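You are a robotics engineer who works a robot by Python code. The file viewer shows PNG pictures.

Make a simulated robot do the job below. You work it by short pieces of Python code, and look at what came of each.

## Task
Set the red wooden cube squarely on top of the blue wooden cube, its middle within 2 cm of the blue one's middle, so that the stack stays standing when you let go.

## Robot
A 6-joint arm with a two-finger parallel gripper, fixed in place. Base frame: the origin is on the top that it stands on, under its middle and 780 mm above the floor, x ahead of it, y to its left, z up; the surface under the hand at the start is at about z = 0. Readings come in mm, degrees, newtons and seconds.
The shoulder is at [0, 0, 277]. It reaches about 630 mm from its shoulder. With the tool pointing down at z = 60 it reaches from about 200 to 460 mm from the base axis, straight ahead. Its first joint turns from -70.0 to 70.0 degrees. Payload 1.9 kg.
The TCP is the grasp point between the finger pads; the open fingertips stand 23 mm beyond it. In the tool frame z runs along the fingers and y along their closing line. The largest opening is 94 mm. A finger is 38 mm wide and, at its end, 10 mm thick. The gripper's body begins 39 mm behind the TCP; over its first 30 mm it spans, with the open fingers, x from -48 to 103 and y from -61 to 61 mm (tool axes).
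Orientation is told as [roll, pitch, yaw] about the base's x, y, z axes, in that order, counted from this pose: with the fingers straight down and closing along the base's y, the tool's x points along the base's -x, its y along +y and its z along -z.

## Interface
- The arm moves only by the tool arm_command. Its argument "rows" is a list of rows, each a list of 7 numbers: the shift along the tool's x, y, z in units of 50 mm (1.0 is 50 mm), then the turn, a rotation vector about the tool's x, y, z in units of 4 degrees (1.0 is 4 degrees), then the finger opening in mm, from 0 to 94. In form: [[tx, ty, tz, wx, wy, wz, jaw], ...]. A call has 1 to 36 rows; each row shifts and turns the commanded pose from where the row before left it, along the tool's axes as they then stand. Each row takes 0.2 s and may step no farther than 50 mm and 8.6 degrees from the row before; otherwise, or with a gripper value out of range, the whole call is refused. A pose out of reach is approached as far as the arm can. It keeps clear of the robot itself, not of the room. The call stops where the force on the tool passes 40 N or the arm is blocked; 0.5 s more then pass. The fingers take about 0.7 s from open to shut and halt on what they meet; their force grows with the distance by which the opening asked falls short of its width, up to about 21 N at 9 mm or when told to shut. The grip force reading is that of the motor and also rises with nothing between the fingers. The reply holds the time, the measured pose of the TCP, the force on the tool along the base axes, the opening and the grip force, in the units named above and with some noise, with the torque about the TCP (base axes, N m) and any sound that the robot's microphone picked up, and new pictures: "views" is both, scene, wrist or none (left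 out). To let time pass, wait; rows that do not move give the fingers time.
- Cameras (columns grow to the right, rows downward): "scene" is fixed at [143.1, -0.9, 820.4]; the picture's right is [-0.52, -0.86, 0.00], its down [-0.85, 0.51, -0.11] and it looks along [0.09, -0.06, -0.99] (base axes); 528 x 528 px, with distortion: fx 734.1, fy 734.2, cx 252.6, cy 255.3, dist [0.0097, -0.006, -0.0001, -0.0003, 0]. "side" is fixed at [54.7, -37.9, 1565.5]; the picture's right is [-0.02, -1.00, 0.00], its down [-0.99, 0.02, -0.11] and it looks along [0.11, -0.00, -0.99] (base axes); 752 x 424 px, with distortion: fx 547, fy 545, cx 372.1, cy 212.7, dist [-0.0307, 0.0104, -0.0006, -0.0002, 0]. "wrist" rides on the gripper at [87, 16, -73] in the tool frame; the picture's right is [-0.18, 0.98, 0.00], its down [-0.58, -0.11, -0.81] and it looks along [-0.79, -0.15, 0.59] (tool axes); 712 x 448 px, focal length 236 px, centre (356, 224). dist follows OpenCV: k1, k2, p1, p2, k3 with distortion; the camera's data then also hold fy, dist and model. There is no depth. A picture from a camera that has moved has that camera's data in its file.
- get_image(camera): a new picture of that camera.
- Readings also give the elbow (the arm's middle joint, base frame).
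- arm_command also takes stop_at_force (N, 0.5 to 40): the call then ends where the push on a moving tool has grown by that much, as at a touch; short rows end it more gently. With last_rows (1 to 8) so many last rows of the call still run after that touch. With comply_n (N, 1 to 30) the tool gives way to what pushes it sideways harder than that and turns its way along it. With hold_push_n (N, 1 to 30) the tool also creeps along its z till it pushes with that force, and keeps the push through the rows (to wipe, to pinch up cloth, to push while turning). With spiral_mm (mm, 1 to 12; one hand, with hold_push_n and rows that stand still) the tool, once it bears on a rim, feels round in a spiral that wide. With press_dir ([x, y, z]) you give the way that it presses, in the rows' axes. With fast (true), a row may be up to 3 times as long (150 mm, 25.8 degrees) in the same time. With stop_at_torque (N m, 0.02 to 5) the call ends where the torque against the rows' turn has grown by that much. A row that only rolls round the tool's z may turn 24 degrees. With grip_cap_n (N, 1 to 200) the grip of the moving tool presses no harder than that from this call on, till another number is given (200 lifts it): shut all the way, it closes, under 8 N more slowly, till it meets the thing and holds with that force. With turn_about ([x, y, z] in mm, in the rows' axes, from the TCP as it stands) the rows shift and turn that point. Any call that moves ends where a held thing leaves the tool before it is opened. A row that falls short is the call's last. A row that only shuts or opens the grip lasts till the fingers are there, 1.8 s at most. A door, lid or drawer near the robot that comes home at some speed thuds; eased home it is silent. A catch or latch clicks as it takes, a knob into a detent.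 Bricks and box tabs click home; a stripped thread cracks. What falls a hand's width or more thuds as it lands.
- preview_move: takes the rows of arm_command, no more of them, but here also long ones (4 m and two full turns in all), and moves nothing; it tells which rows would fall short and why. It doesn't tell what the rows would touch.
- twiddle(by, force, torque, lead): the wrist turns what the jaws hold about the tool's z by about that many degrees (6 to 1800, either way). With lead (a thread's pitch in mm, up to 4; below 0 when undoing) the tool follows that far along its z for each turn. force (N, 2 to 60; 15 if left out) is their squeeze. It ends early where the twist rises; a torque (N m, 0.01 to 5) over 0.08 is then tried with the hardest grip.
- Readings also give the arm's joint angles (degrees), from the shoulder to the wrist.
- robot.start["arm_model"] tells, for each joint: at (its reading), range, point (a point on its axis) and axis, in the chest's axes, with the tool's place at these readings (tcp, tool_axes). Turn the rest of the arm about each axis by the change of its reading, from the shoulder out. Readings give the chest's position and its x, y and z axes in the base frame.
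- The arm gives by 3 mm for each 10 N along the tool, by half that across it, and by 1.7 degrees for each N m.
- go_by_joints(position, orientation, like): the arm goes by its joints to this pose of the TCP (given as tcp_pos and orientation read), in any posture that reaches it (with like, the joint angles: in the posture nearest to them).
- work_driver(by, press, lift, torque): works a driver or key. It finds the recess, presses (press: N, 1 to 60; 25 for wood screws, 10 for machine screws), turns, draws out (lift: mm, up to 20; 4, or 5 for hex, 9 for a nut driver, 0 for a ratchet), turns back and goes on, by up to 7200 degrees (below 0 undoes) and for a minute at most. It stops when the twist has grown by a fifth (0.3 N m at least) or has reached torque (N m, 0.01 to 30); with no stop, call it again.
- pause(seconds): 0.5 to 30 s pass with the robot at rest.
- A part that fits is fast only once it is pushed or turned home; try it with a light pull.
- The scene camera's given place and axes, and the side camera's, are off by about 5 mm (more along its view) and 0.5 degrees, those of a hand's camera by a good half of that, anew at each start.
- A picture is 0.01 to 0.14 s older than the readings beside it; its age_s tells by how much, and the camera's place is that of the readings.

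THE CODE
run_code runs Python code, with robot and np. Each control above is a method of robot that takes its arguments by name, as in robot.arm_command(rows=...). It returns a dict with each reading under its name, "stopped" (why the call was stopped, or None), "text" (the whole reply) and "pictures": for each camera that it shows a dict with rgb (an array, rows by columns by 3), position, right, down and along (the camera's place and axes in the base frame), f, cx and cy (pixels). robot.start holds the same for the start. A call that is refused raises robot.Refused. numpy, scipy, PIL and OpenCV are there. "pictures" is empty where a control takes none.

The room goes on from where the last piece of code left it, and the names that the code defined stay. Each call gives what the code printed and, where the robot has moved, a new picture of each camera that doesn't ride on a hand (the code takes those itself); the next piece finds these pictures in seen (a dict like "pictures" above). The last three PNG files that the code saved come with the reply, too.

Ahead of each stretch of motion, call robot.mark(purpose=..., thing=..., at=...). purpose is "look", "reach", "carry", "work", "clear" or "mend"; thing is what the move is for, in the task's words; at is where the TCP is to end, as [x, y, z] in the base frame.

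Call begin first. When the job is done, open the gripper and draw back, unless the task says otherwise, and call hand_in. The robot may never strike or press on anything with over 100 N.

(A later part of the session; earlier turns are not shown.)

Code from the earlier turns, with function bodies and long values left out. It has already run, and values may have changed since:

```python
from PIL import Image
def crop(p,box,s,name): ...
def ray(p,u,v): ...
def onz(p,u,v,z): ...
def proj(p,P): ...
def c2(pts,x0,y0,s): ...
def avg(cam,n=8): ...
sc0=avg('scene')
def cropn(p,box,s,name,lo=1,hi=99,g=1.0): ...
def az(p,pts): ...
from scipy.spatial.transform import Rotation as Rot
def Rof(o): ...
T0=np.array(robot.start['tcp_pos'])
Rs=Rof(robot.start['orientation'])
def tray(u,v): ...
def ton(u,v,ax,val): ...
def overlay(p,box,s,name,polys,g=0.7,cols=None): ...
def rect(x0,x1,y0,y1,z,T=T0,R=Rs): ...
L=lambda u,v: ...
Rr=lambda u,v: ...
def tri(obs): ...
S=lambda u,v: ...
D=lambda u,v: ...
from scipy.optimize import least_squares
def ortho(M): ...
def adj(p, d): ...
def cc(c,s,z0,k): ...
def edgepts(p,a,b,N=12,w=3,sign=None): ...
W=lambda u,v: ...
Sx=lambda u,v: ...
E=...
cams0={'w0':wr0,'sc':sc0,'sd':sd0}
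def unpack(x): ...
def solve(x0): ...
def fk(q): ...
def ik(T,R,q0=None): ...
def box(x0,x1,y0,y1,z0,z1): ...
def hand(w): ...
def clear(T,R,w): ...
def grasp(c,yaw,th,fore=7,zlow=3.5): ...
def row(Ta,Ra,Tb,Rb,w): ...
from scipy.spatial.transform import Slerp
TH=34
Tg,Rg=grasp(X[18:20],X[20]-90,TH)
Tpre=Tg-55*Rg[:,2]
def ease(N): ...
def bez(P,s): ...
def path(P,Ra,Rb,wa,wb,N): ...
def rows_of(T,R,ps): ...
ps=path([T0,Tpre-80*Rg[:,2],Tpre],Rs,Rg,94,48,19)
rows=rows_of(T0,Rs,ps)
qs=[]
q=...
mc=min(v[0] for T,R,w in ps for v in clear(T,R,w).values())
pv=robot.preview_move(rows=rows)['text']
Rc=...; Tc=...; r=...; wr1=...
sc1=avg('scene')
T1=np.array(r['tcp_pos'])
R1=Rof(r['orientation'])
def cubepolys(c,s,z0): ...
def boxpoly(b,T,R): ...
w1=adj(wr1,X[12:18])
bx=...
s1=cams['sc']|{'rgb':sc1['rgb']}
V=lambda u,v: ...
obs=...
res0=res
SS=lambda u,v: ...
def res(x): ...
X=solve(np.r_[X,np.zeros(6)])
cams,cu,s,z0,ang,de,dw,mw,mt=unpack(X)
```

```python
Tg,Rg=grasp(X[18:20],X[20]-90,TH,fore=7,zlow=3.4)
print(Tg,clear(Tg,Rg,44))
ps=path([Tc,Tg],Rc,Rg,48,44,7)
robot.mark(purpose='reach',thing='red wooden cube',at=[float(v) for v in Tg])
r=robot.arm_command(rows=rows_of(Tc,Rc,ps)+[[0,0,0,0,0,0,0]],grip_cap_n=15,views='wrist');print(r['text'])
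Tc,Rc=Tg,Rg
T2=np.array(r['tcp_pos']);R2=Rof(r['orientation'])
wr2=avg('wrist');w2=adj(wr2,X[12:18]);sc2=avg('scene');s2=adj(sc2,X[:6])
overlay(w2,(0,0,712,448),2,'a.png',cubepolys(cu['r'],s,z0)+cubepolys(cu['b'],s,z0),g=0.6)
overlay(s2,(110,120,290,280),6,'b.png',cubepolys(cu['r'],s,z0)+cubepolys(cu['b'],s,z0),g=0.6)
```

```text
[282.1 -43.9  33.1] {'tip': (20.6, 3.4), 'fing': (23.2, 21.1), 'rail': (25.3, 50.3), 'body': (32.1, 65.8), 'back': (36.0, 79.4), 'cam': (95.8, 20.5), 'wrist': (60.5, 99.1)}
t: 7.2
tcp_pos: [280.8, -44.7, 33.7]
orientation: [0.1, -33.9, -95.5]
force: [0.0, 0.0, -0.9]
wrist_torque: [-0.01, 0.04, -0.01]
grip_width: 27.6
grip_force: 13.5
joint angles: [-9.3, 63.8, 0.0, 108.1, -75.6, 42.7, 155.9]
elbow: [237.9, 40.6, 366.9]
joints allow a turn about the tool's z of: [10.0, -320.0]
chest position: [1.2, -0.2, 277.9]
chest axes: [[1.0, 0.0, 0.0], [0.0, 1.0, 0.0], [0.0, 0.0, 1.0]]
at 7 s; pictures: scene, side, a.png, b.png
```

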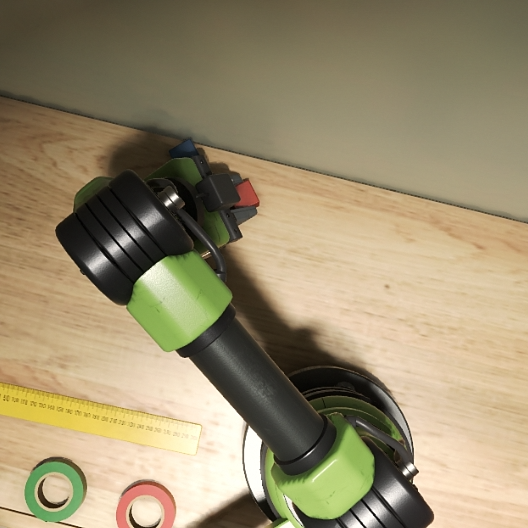

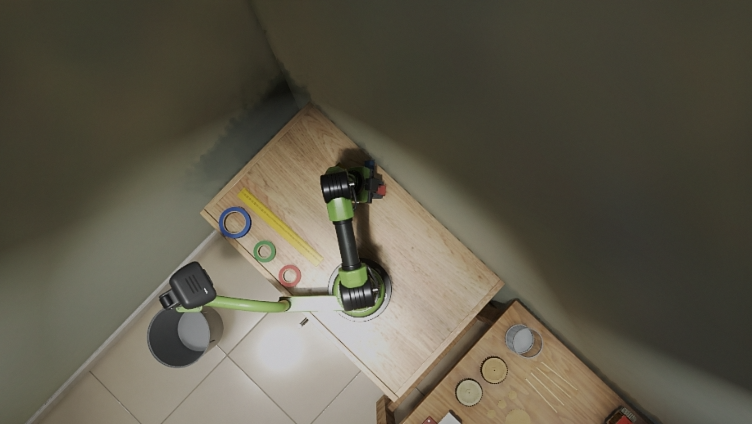

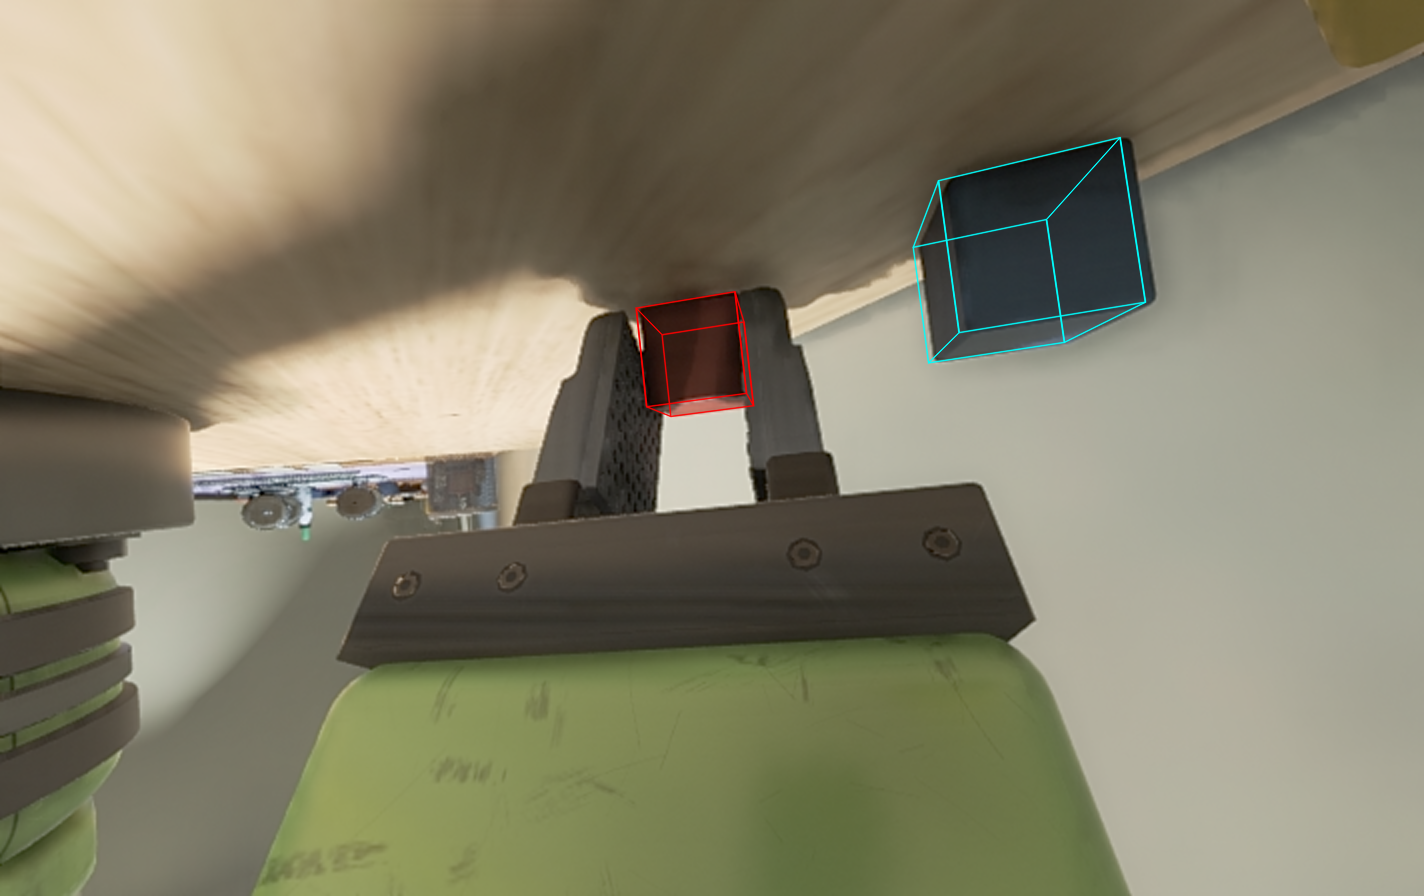

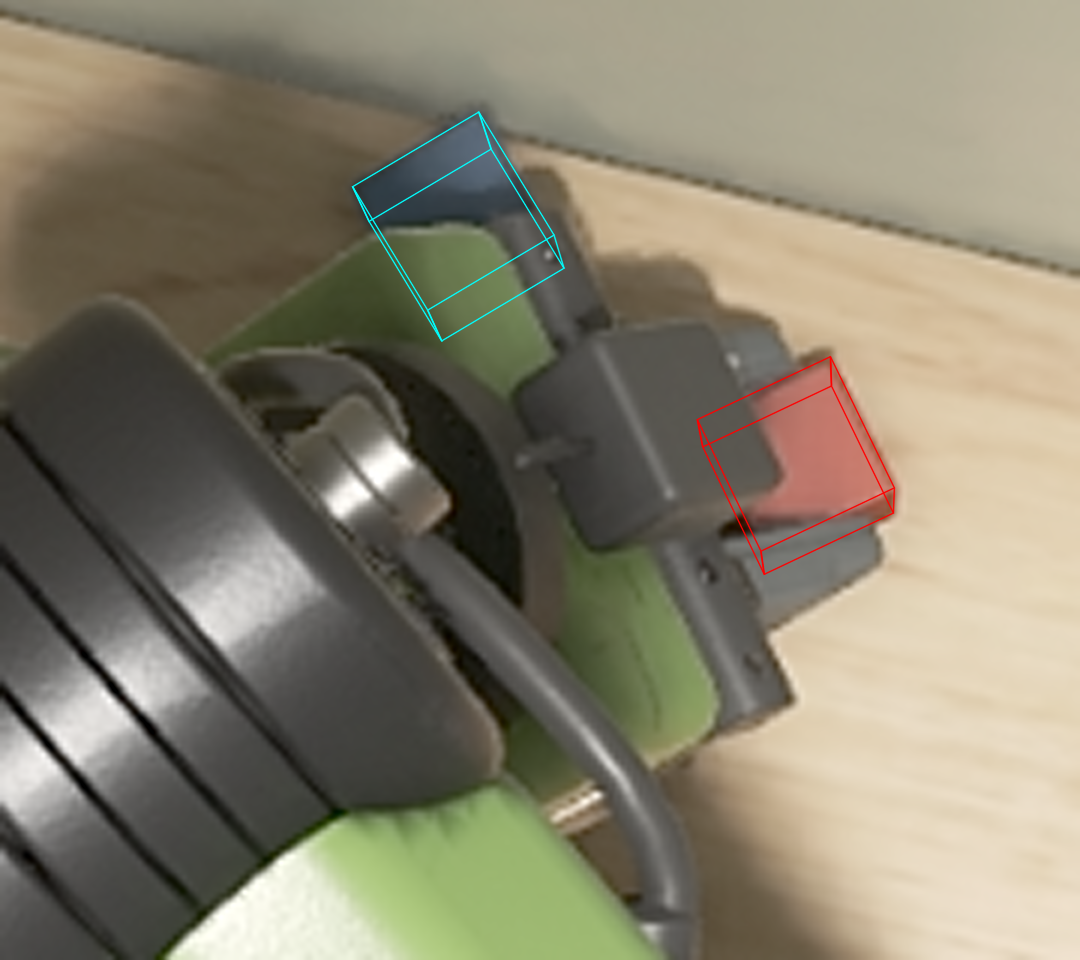

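```python
s=27.0
Tp,Rp=grasp(X[21:23]+[-2,2],X[23]-90,TH,fore=7,zlow=3.4+s)
Ta=Tp+[-3,3,9]
ps=path([Tc,Tc+[0,0,50],Ta+[-30,-2,20],Ta],Rc,Rp,0,0,12)
for T,R,w in ps: print(T,min(v[0] for v in clear(T,R,28).values()))
rows=rows_of(Tc,Rc,ps);pv=robot.preview_move(rows=rows)['text'];print(pv)
if 'every' in pv:
    robot.mark(purpose='carry',thing='red wooden cube',at=[float(v) for v in Ta])
    r=robot.arm_command(rows=rows,views='wrist');print(r['text']);Tc,Rc=Ta,Rp
    T3=np.array(r['tcp_pos']);R3=Rof(r['orientation'])
    wr3=avg('wrist');w3=adj(wr3,X[12:18]);sc3=avg('scene');s3=adj(sc3,X[:6])
    red3=np.r_[X[21:23]+[-5,5],X[23]]
    overlay(w3,(280,70,440,230),7,'a.png',cubepolys(red3,s,z0+s+9)+cubepolys(cu['b'],s,z0),g=0.5)
    overlay(w3,(280,70,440,230),7,'b.png',[],g=0.5)
    overlay(s3,(110,90,240,220),8,'c.png',cubepolys(red3,s,z0+s+9)+cubepolys(cu['b'],s,z0),g=0.6)
```

```text
[282.1 -43.9  35.6] 25.3
[282.5 -43.5  42.6] 25.5
[284.2 -42.   52.3] 25.6
[287.8 -38.7  62.6] 25.7
[294.1 -33.4  71.5] 25.3
[302.7 -26.9  77.3] 23.9
[312.8 -20.3  79.7] 21.3
[323.2 -14.8  78.9] 17.8
[332.5 -11.1  76.1] 13.8
[339.7  -9.2  72.8] 10.0
[344.3  -8.5  70.1] 7.2
[345.8  -8.4  69.1] 6.2
every row is in reach
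t: 10.0
tcp_pos: [346.4, -8.9, 68.9]
orientation: [0.0, -34.1, -89.9]
force: [0.7, 0.1, 0.4]
wrist_torque: [0.01, 0.01, 0.0]
grip_width: 27.6
grip_force: 14.1
joint angles: [-13.7, 62.1, 0.0, 89.9, -61.9, 56.0, 127.1]
elbow: [232.8, 53.0, 375.8]
joints allow a turn about the tool's z of: [40.0, -300.0]
chest position: [1.2, -0.2, 277.9]
chest axes: [[1.0, 0.0, 0.0], [0.0, 1.0, 0.0], [0.0, 0.0, 1.0]]
at 10 s; pictures: scene, side, a.png, b.png, c.png
```

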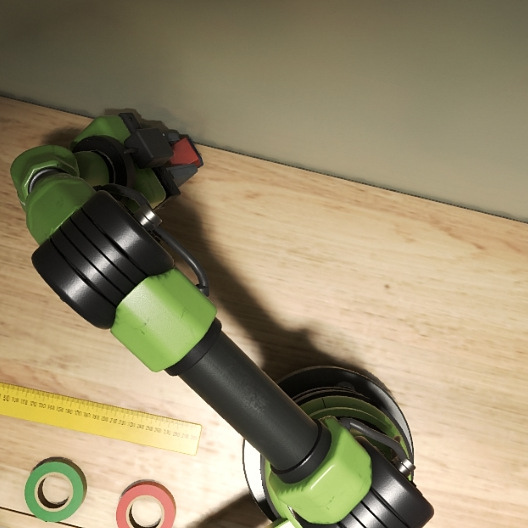

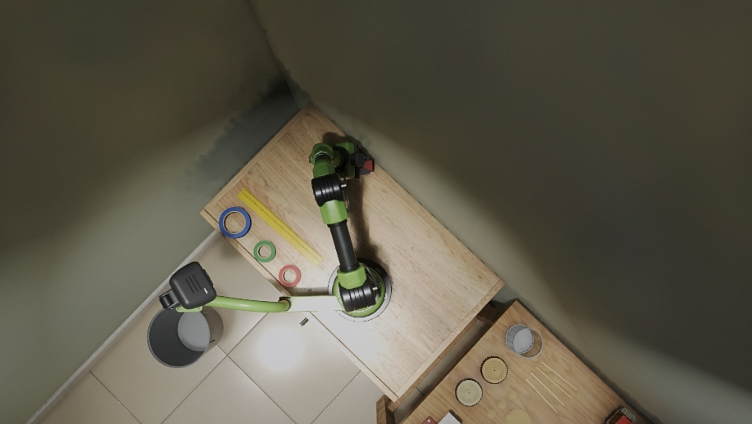

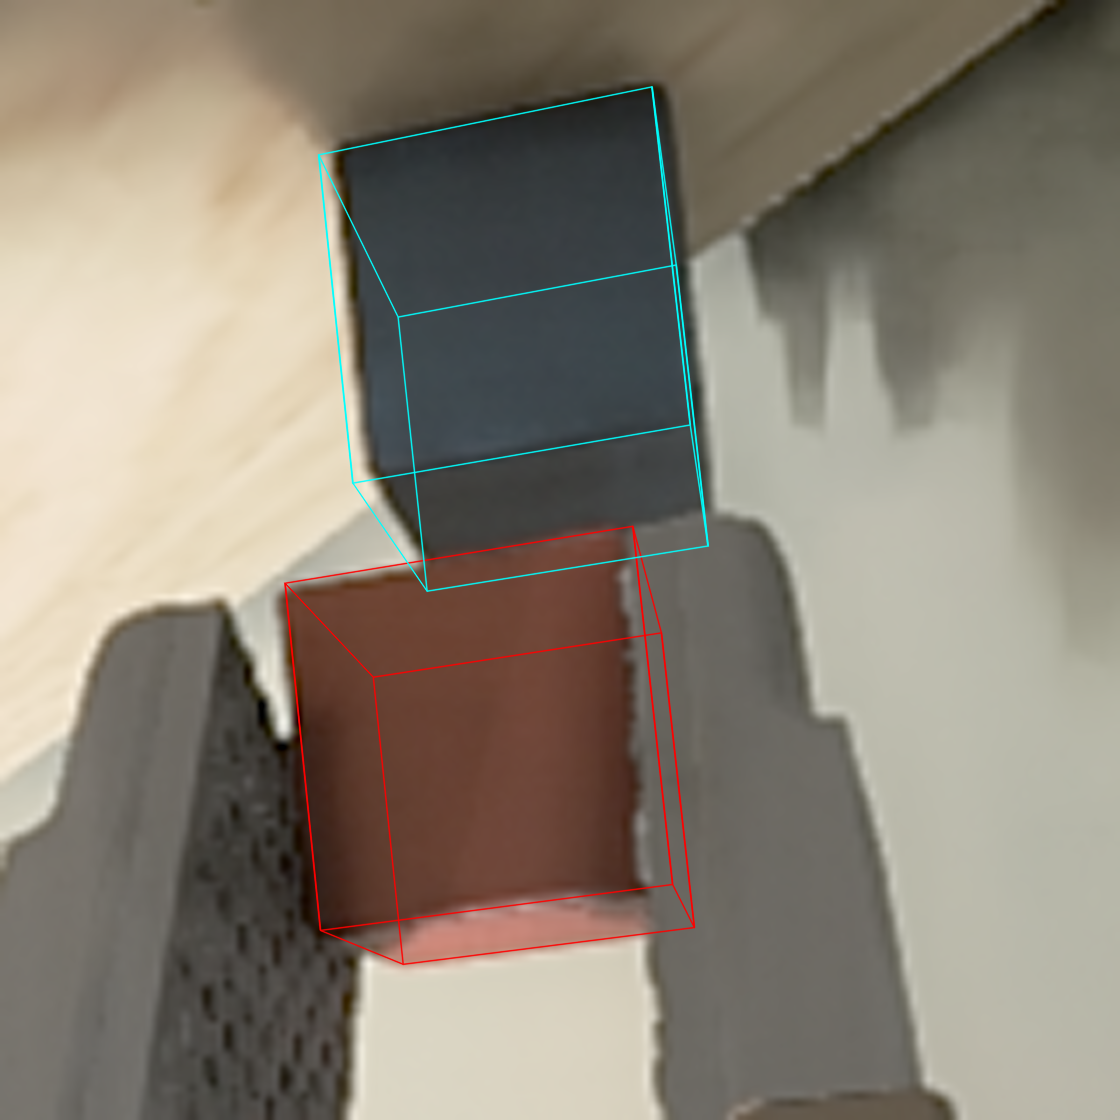

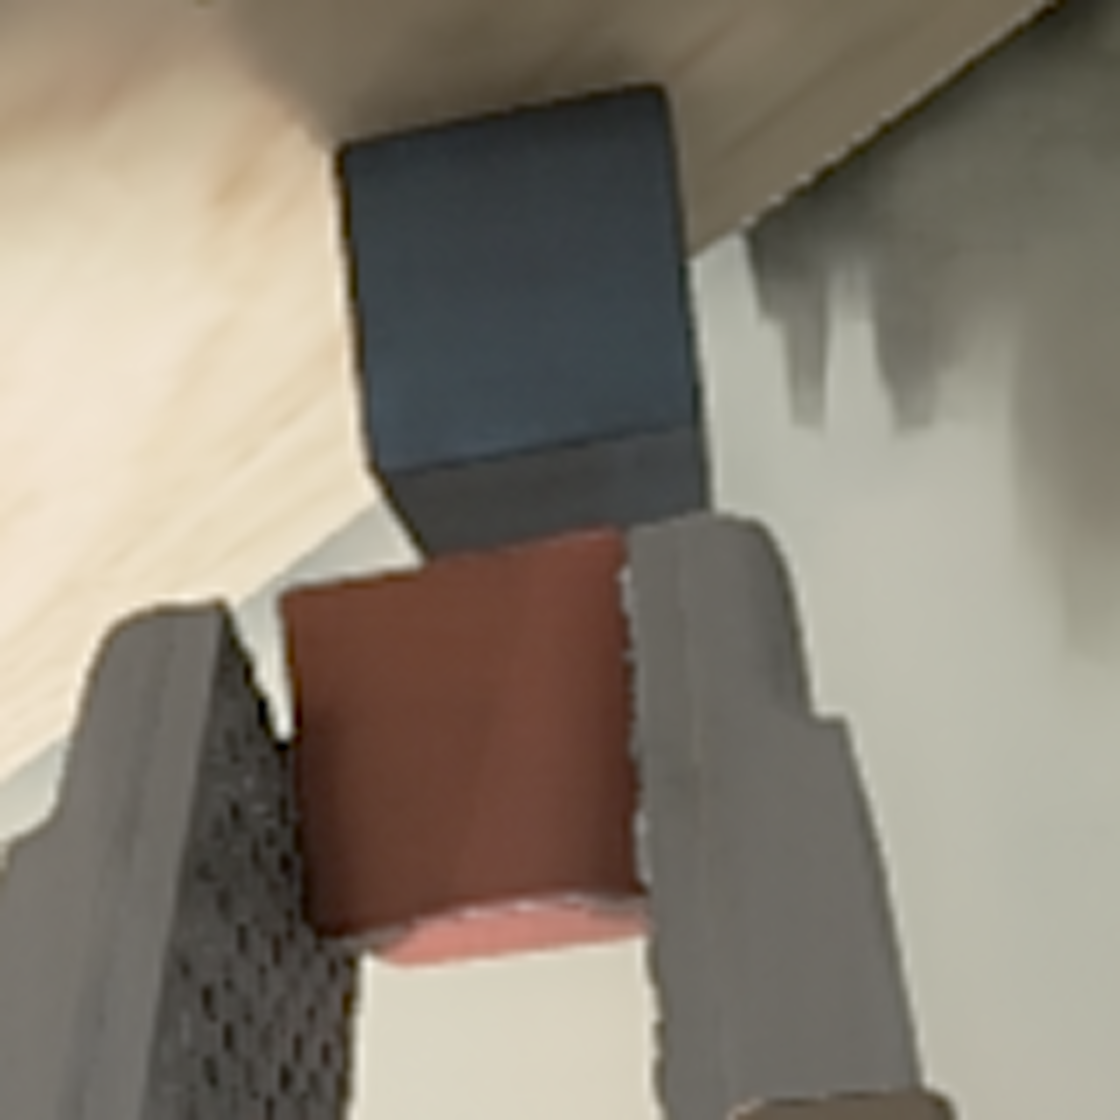

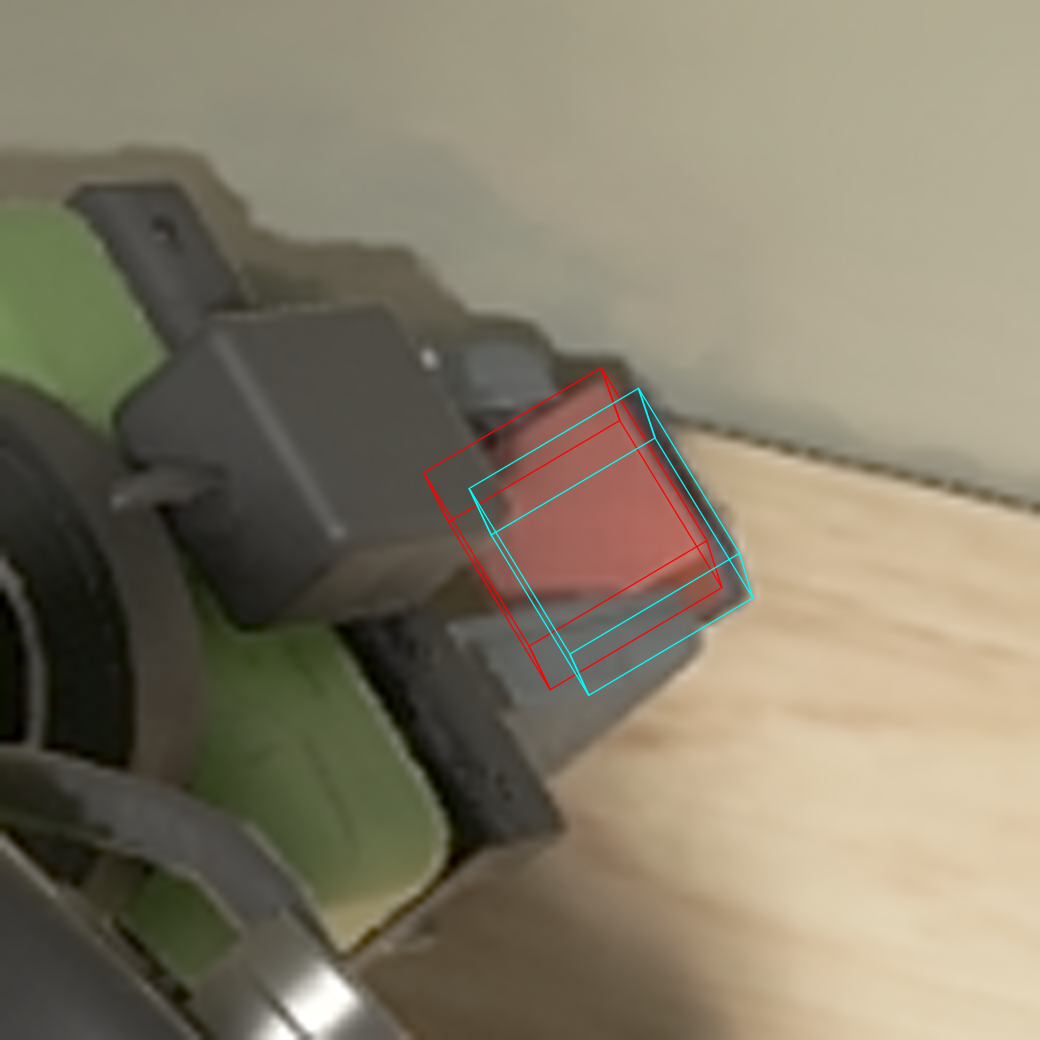

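```python
Wv=lambda u,v:c2([(u,v)],280,70,7)[0];Sv=lambda u,v:c2([(u,v)],110,90,8)[0]
nn=np.array([np.cos(np.radians(ang)),np.sin(np.radians(ang)),0])
def fitcube(ob,p0):
    f=lambda p:np.r_[np.concatenate([(proj(c,cc(p[:3],27.0,p[3],k))[0]-q) for c,k,q in ob])]
    so=least_squares(f,p0);return so.x,np.abs(so.fun).max()
ob=[(w3,k,Wv(*q)) for k,q in [((-1,1,0),(334,146)),((1,1,0),(666,82)),((-1,1,1),(368,473)),((1,1,1),(703,420))]]
pb,e=fitcube(ob,np.r_[cu['b'],0]);print('blue in wrist',pb,e)
ob=[(w3,k,Wv(*q)) for k,q in [((-1,1,0),(277,589)),((-1,1,1),(315,938)),((-1,-1,1),(395,967)),((1,1,0),(630,526))]]
pr,e=fitcube(ob,np.r_[red3,36]);print('red in wrist',pr,e)
w3b=dict(w3);w3b['position']=w3['position']+[-1.2,0,0.5]
for a,b in [((810,428),(622,357)),((908,432),(532,320))]:
    P=tri([(w3b,Wv(*a)),(s3,Sv(*b))]);print(P,P@nn-de,proj(s3,P)[0]-Sv(*b))
print(clear(T3,R3,27.6))
```

```text
blue in wrist [351.7 -36.   -1.   -0.5] 0.24421497849948537
red in wrist [345.6 -28.7  -0.1  37. ] 0.49670808262976607
[373.  -49.4  17.8] 4.784410970745739 [-0.4 -0.8]
[381.5 -41.   23.3] 4.907076379719797 [-0.1 -0.1]
{'tip': (5.6, 39.2), 'fing': (9.5, 56.9), 'rail': (7.7, 86.1), 'body': (15.1, 101.5), 'back': (15.3, 115.2), 'cam': (83.7, 56.1), 'wrist': (45.1, 134.8)}
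at 10 s; pictures: none, as the robot has not moved
```

```python
Tp=Tc+[4,-4,-9.7]
ps=[(Tc+d,Rc,0) for d in np.array([[1.2,-1.2,-1],[3,-3,-3.2],[4,-4,-5.5],[4,-4,-7],[4,-4,-8],[4,-4,-8.7],[4,-4,-9.2],[4,-4,-9.7]])]
robot.mark(purpose='carry',thing='red wooden cube',at=[float(v) for v in Tp])
r=robot.arm_command(rows=rows_of(Tc,Rc,ps),stop_at_force=3,views='wrist');print(r['text']);print(Tp)
T4=np.array(r['tcp_pos']);R4=Rof(r['orientation'])
wr4=avg('wrist');w4=adj(wr4,X[12:18]);sc4=avg('scene');s4=adj(sc4,X[:6])
overlay(w4,(280,70,440,230),7,'b.png',[],g=0.5)
overlay(s4,(110,90,240,220),8,'c.png',[],g=0.6)
```

```text
t: 12.0
tcp_pos: [351.9, -13.4, 61.6]
orientation: [-0.1, -34.1, -90.0]
force: [-0.3, -0.6, 2.0]
wrist_torque: [-0.09, 0.01, -0.01]
grip_width: 27.6
grip_force: 14.5
joint angles: [-12.9, 64.3, 0.0, 87.6, -62.3, 55.8, 126.9]
elbow: [237.1, 50.4, 367.6]
joints allow a turn about the tool's z of: [40.0, -300.0]
chest position: [1.2, -0.2, 277.9]
chest axes: [[1.0, 0.0, 0.0], [0.0, 1.0, 0.0], [0.0, 0.0, 1.0]]
[349.8 -12.4  59.4]
at 12 s; pictures: scene, side, b.png, c.png
```

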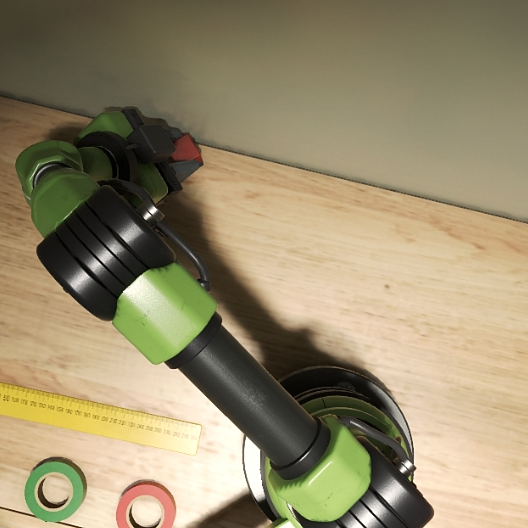

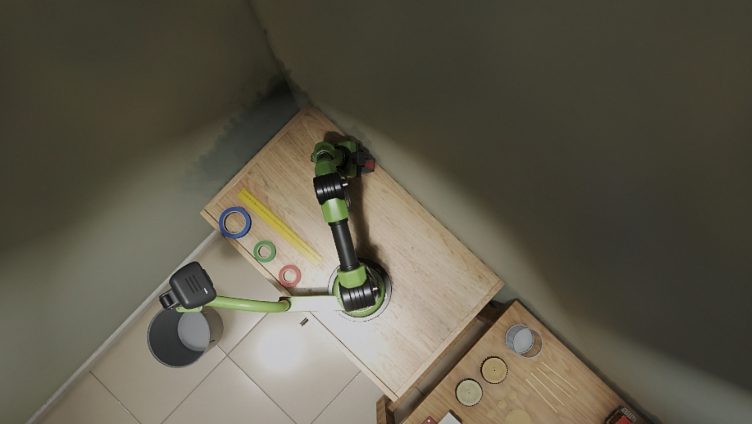

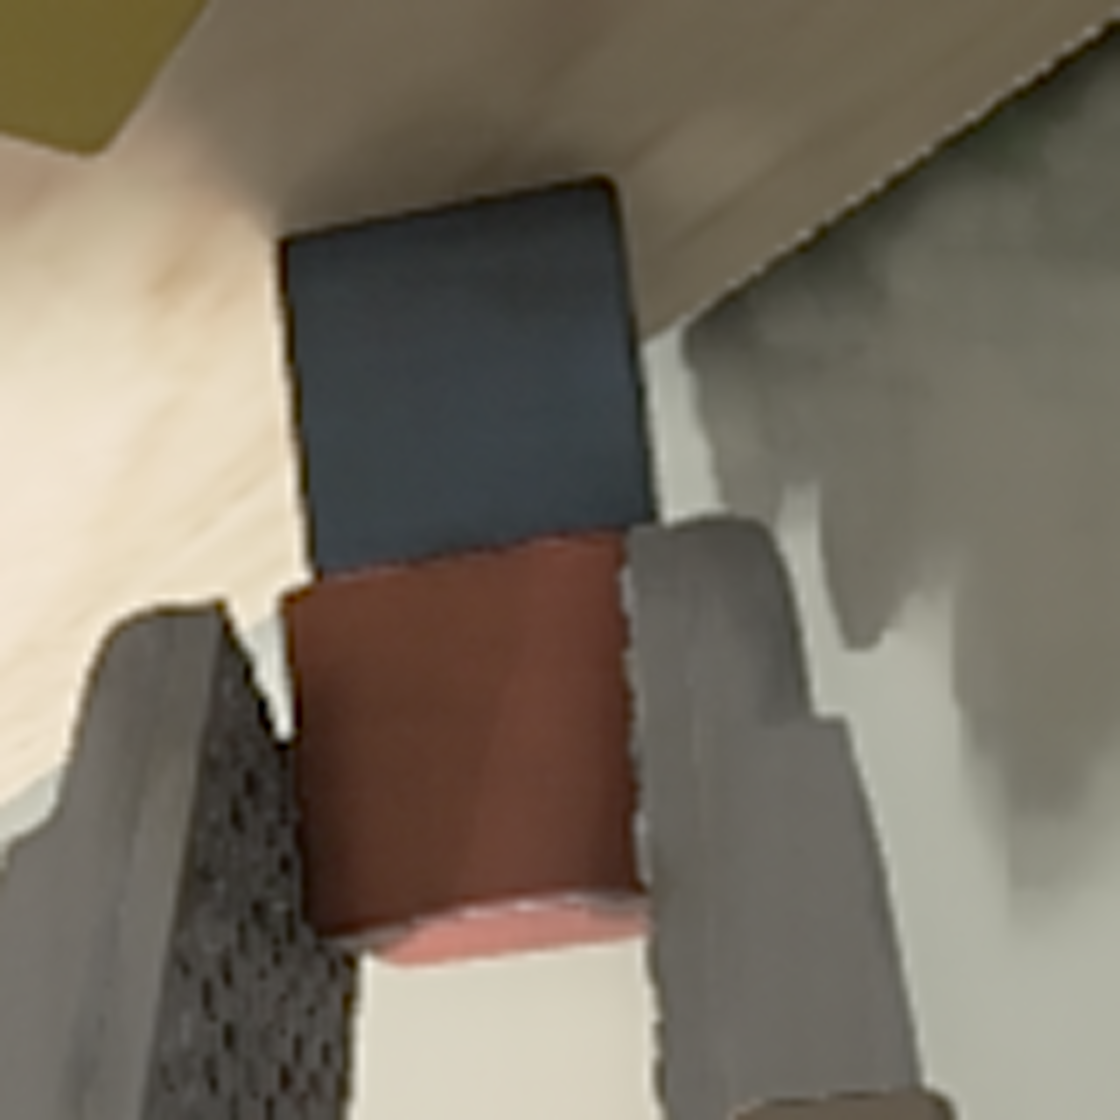

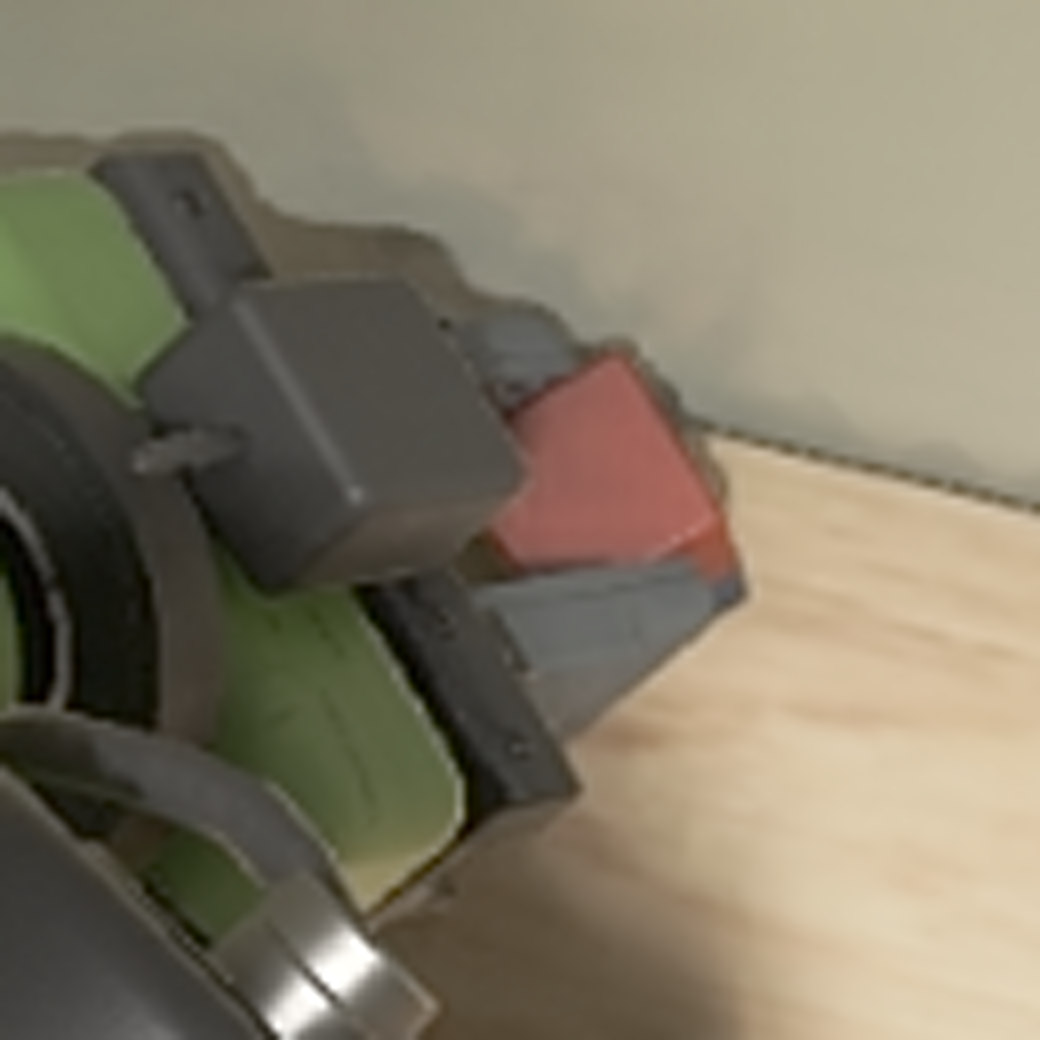

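```python
Tc=Tp;Te=Tc-110*Rc[:,2]
robot.mark(purpose='clear',thing='red wooden cube',at=[float(v) for v in Te])
ps=[(Tc-110*e*Rc[:,2],Rc,33+37*float(np.clip((110*e-20)/90,0,1))) for e in ease(10)]
rows=rows_of(Tc,Rc,ps);pv=robot.preview_move(rows=rows)['text'];print(pv)
if 'every' in pv:
    r=robot.arm_command(rows=[[0,0,0,0,0,0,33]]);print(r['text'])
    if r['grip_width']>30.5 and not r['stopped']:
        r=robot.arm_command(rows=rows,views='wrist');print(r['text']);Tc=Te
wr5=avg('wrist');w5=adj(wr5,X[12:18]);sc5=avg('scene');s5=adj(sc5,X[:6])
overlay(w5,(0,0,712,448),2,'b.png',[],g=0.6)
overlay(s5,(80,90,240,240),7,'c.png',[],g=0.6)
```

```text
every row is in reach
t: 12.5
tcp_pos: [350.2, -13.3, 60.1]
orientation: [0.0, -34.2, -89.9]
force: [0.0, 0.0, -1.2]
mean force: [-0.06, -0.13, 0.97]
wrist_torque: [0.0, 0.0, -0.01]
grip_width: 33.3
grip_force: 0.0
joint angles: [-12.9, 64.5, 0.0, 87.5, -62.5, 55.7, 127.1]
elbow: [237.2, 56.9, 364.8]
joints allow a turn about the tool's z of: [40.0, -300.0]
chest position: [1.2, -0.2, 277.9]
chest axes: [[1.0, 0.0, 0.0], [0.0, 1.0, 0.0], [0.0, 0.0, 1.0]]
t: 14.9
tcp_pos: [349.6, 48.2, 151.3]
orientation: [0.2, -34.1, -89.9]
force: [-0.3, -0.8, 0.2]
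wrist_torque: [0.0, -0.01, -0.03]
grip_width: 69.2
grip_force: 0.0
joint angles: [-22.2, 51.7, 0.0, 84.1, -56.5, 74.6, 113.0]
elbow: [202.6, 81.7, 415.5]
joints allow a turn about the tool's z of: [60.0, -280.0]
chest position: [1.2, -0.2, 277.9]
chest axes: [[1.0, 0.0, 0.0], [0.0, 1.0, 0.0], [0.0, 0.0, 1.0]]
at 15 s; pictures: scene, side, b.png, c.png
```

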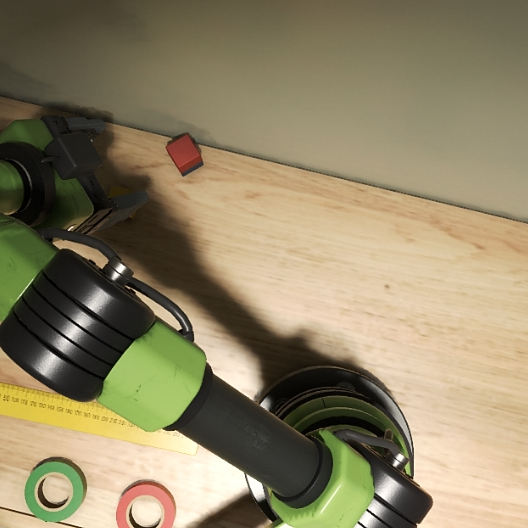

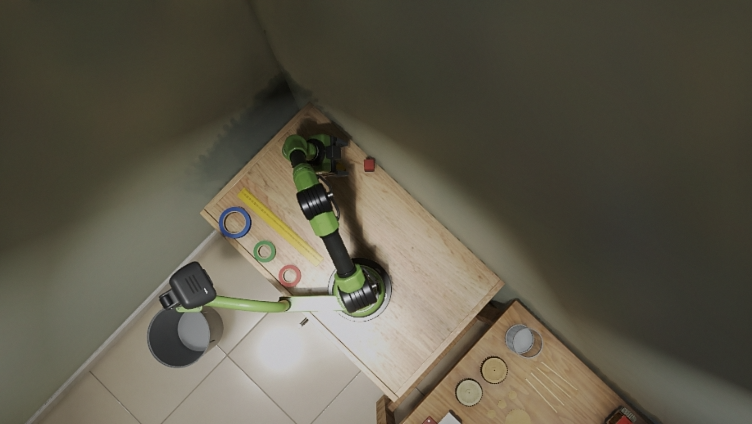

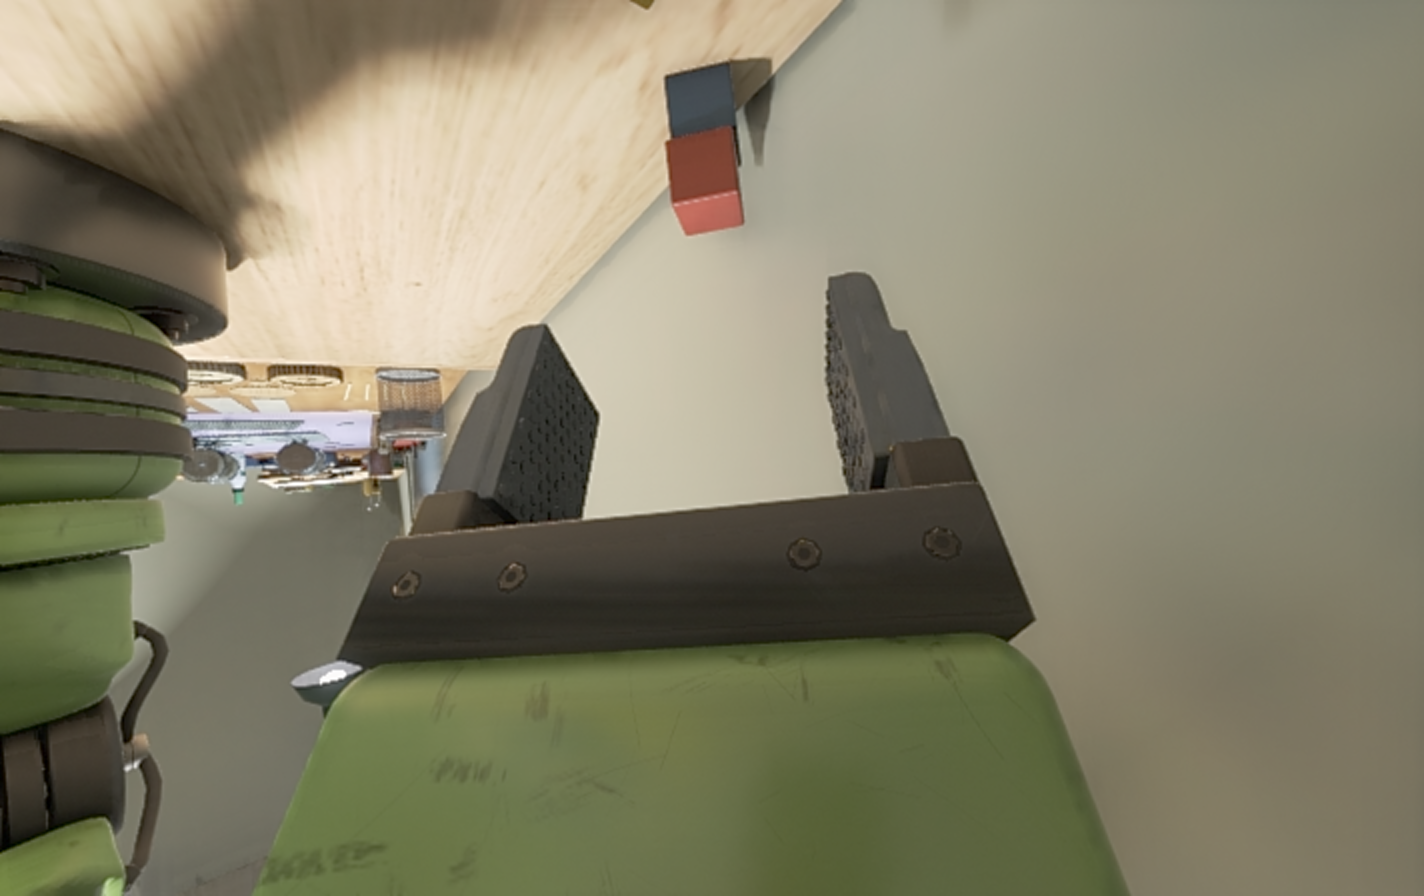

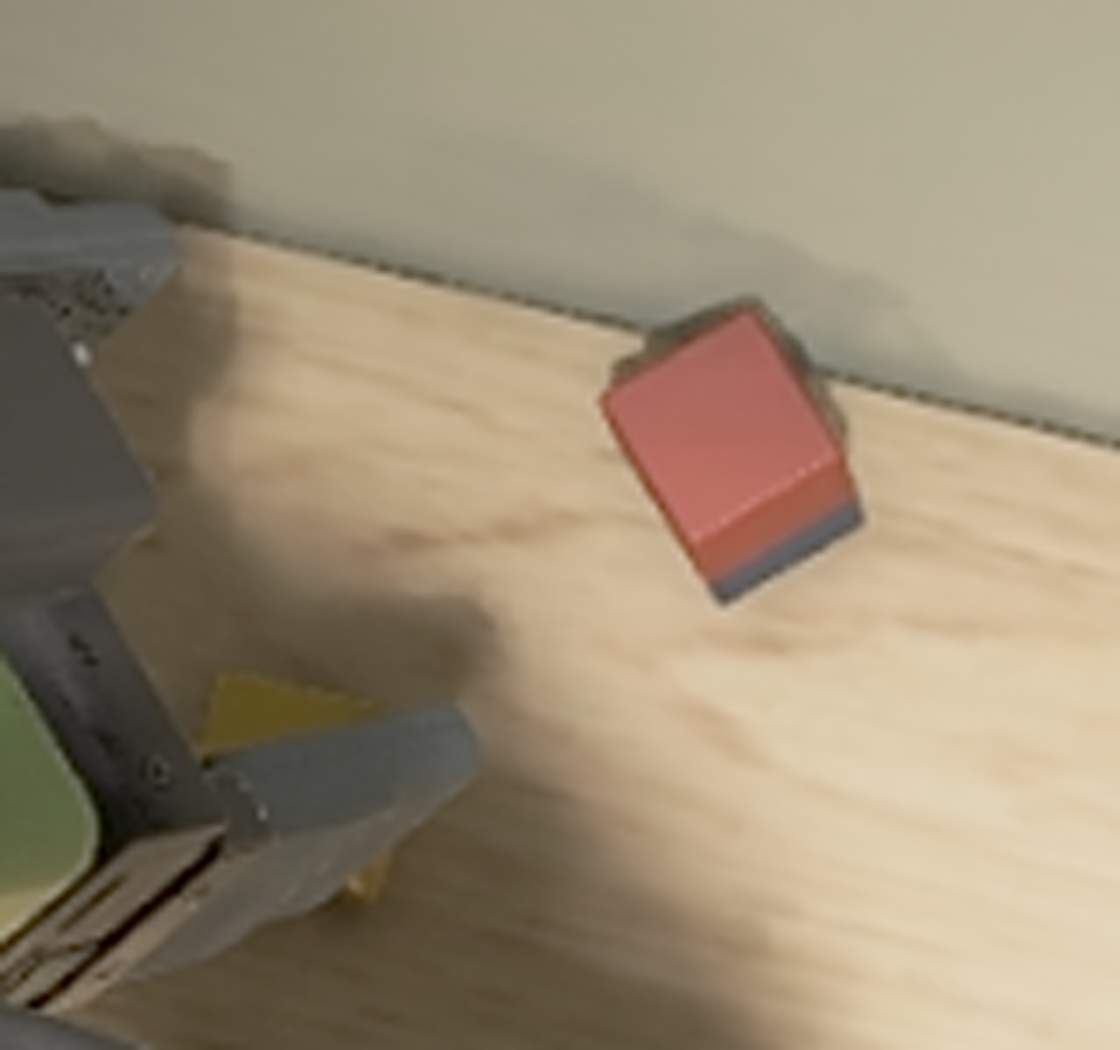

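```python
F=lambda u,v:c2([(u,v)],80,90,7)[0]
P=np.array([onz(s5,*F(*q),54.4) for q in [(600,399),(748,307),(840,455),(692,545)]])
d=P[0]+P[1]-P[2]-P[3]
print('red',P.mean(0),'offset',P.mean(0)[:2]-cu['b'][:2],'yaw',np.degrees(np.arctan2(d[1],d[0]))-cu['b'][2])
print('blue corner now/before',F(722,606),Sx(705,414),'yellow',F(220,672),Sx(137,488))
```

```text
red [349.2 -33.7  54.4] offset [-1.7  1.3] yaw 0.6517135986835891
blue corner now/before (182.71428571428572, 176.14285714285714) (182.6875, 176.3125) yellow (111.0, 185.57142857142856) (111.6875, 185.5625)
at 15 s; pictures: none, as the robot has not moved
```

Request:
hand_in()

```text
Handed in.
```

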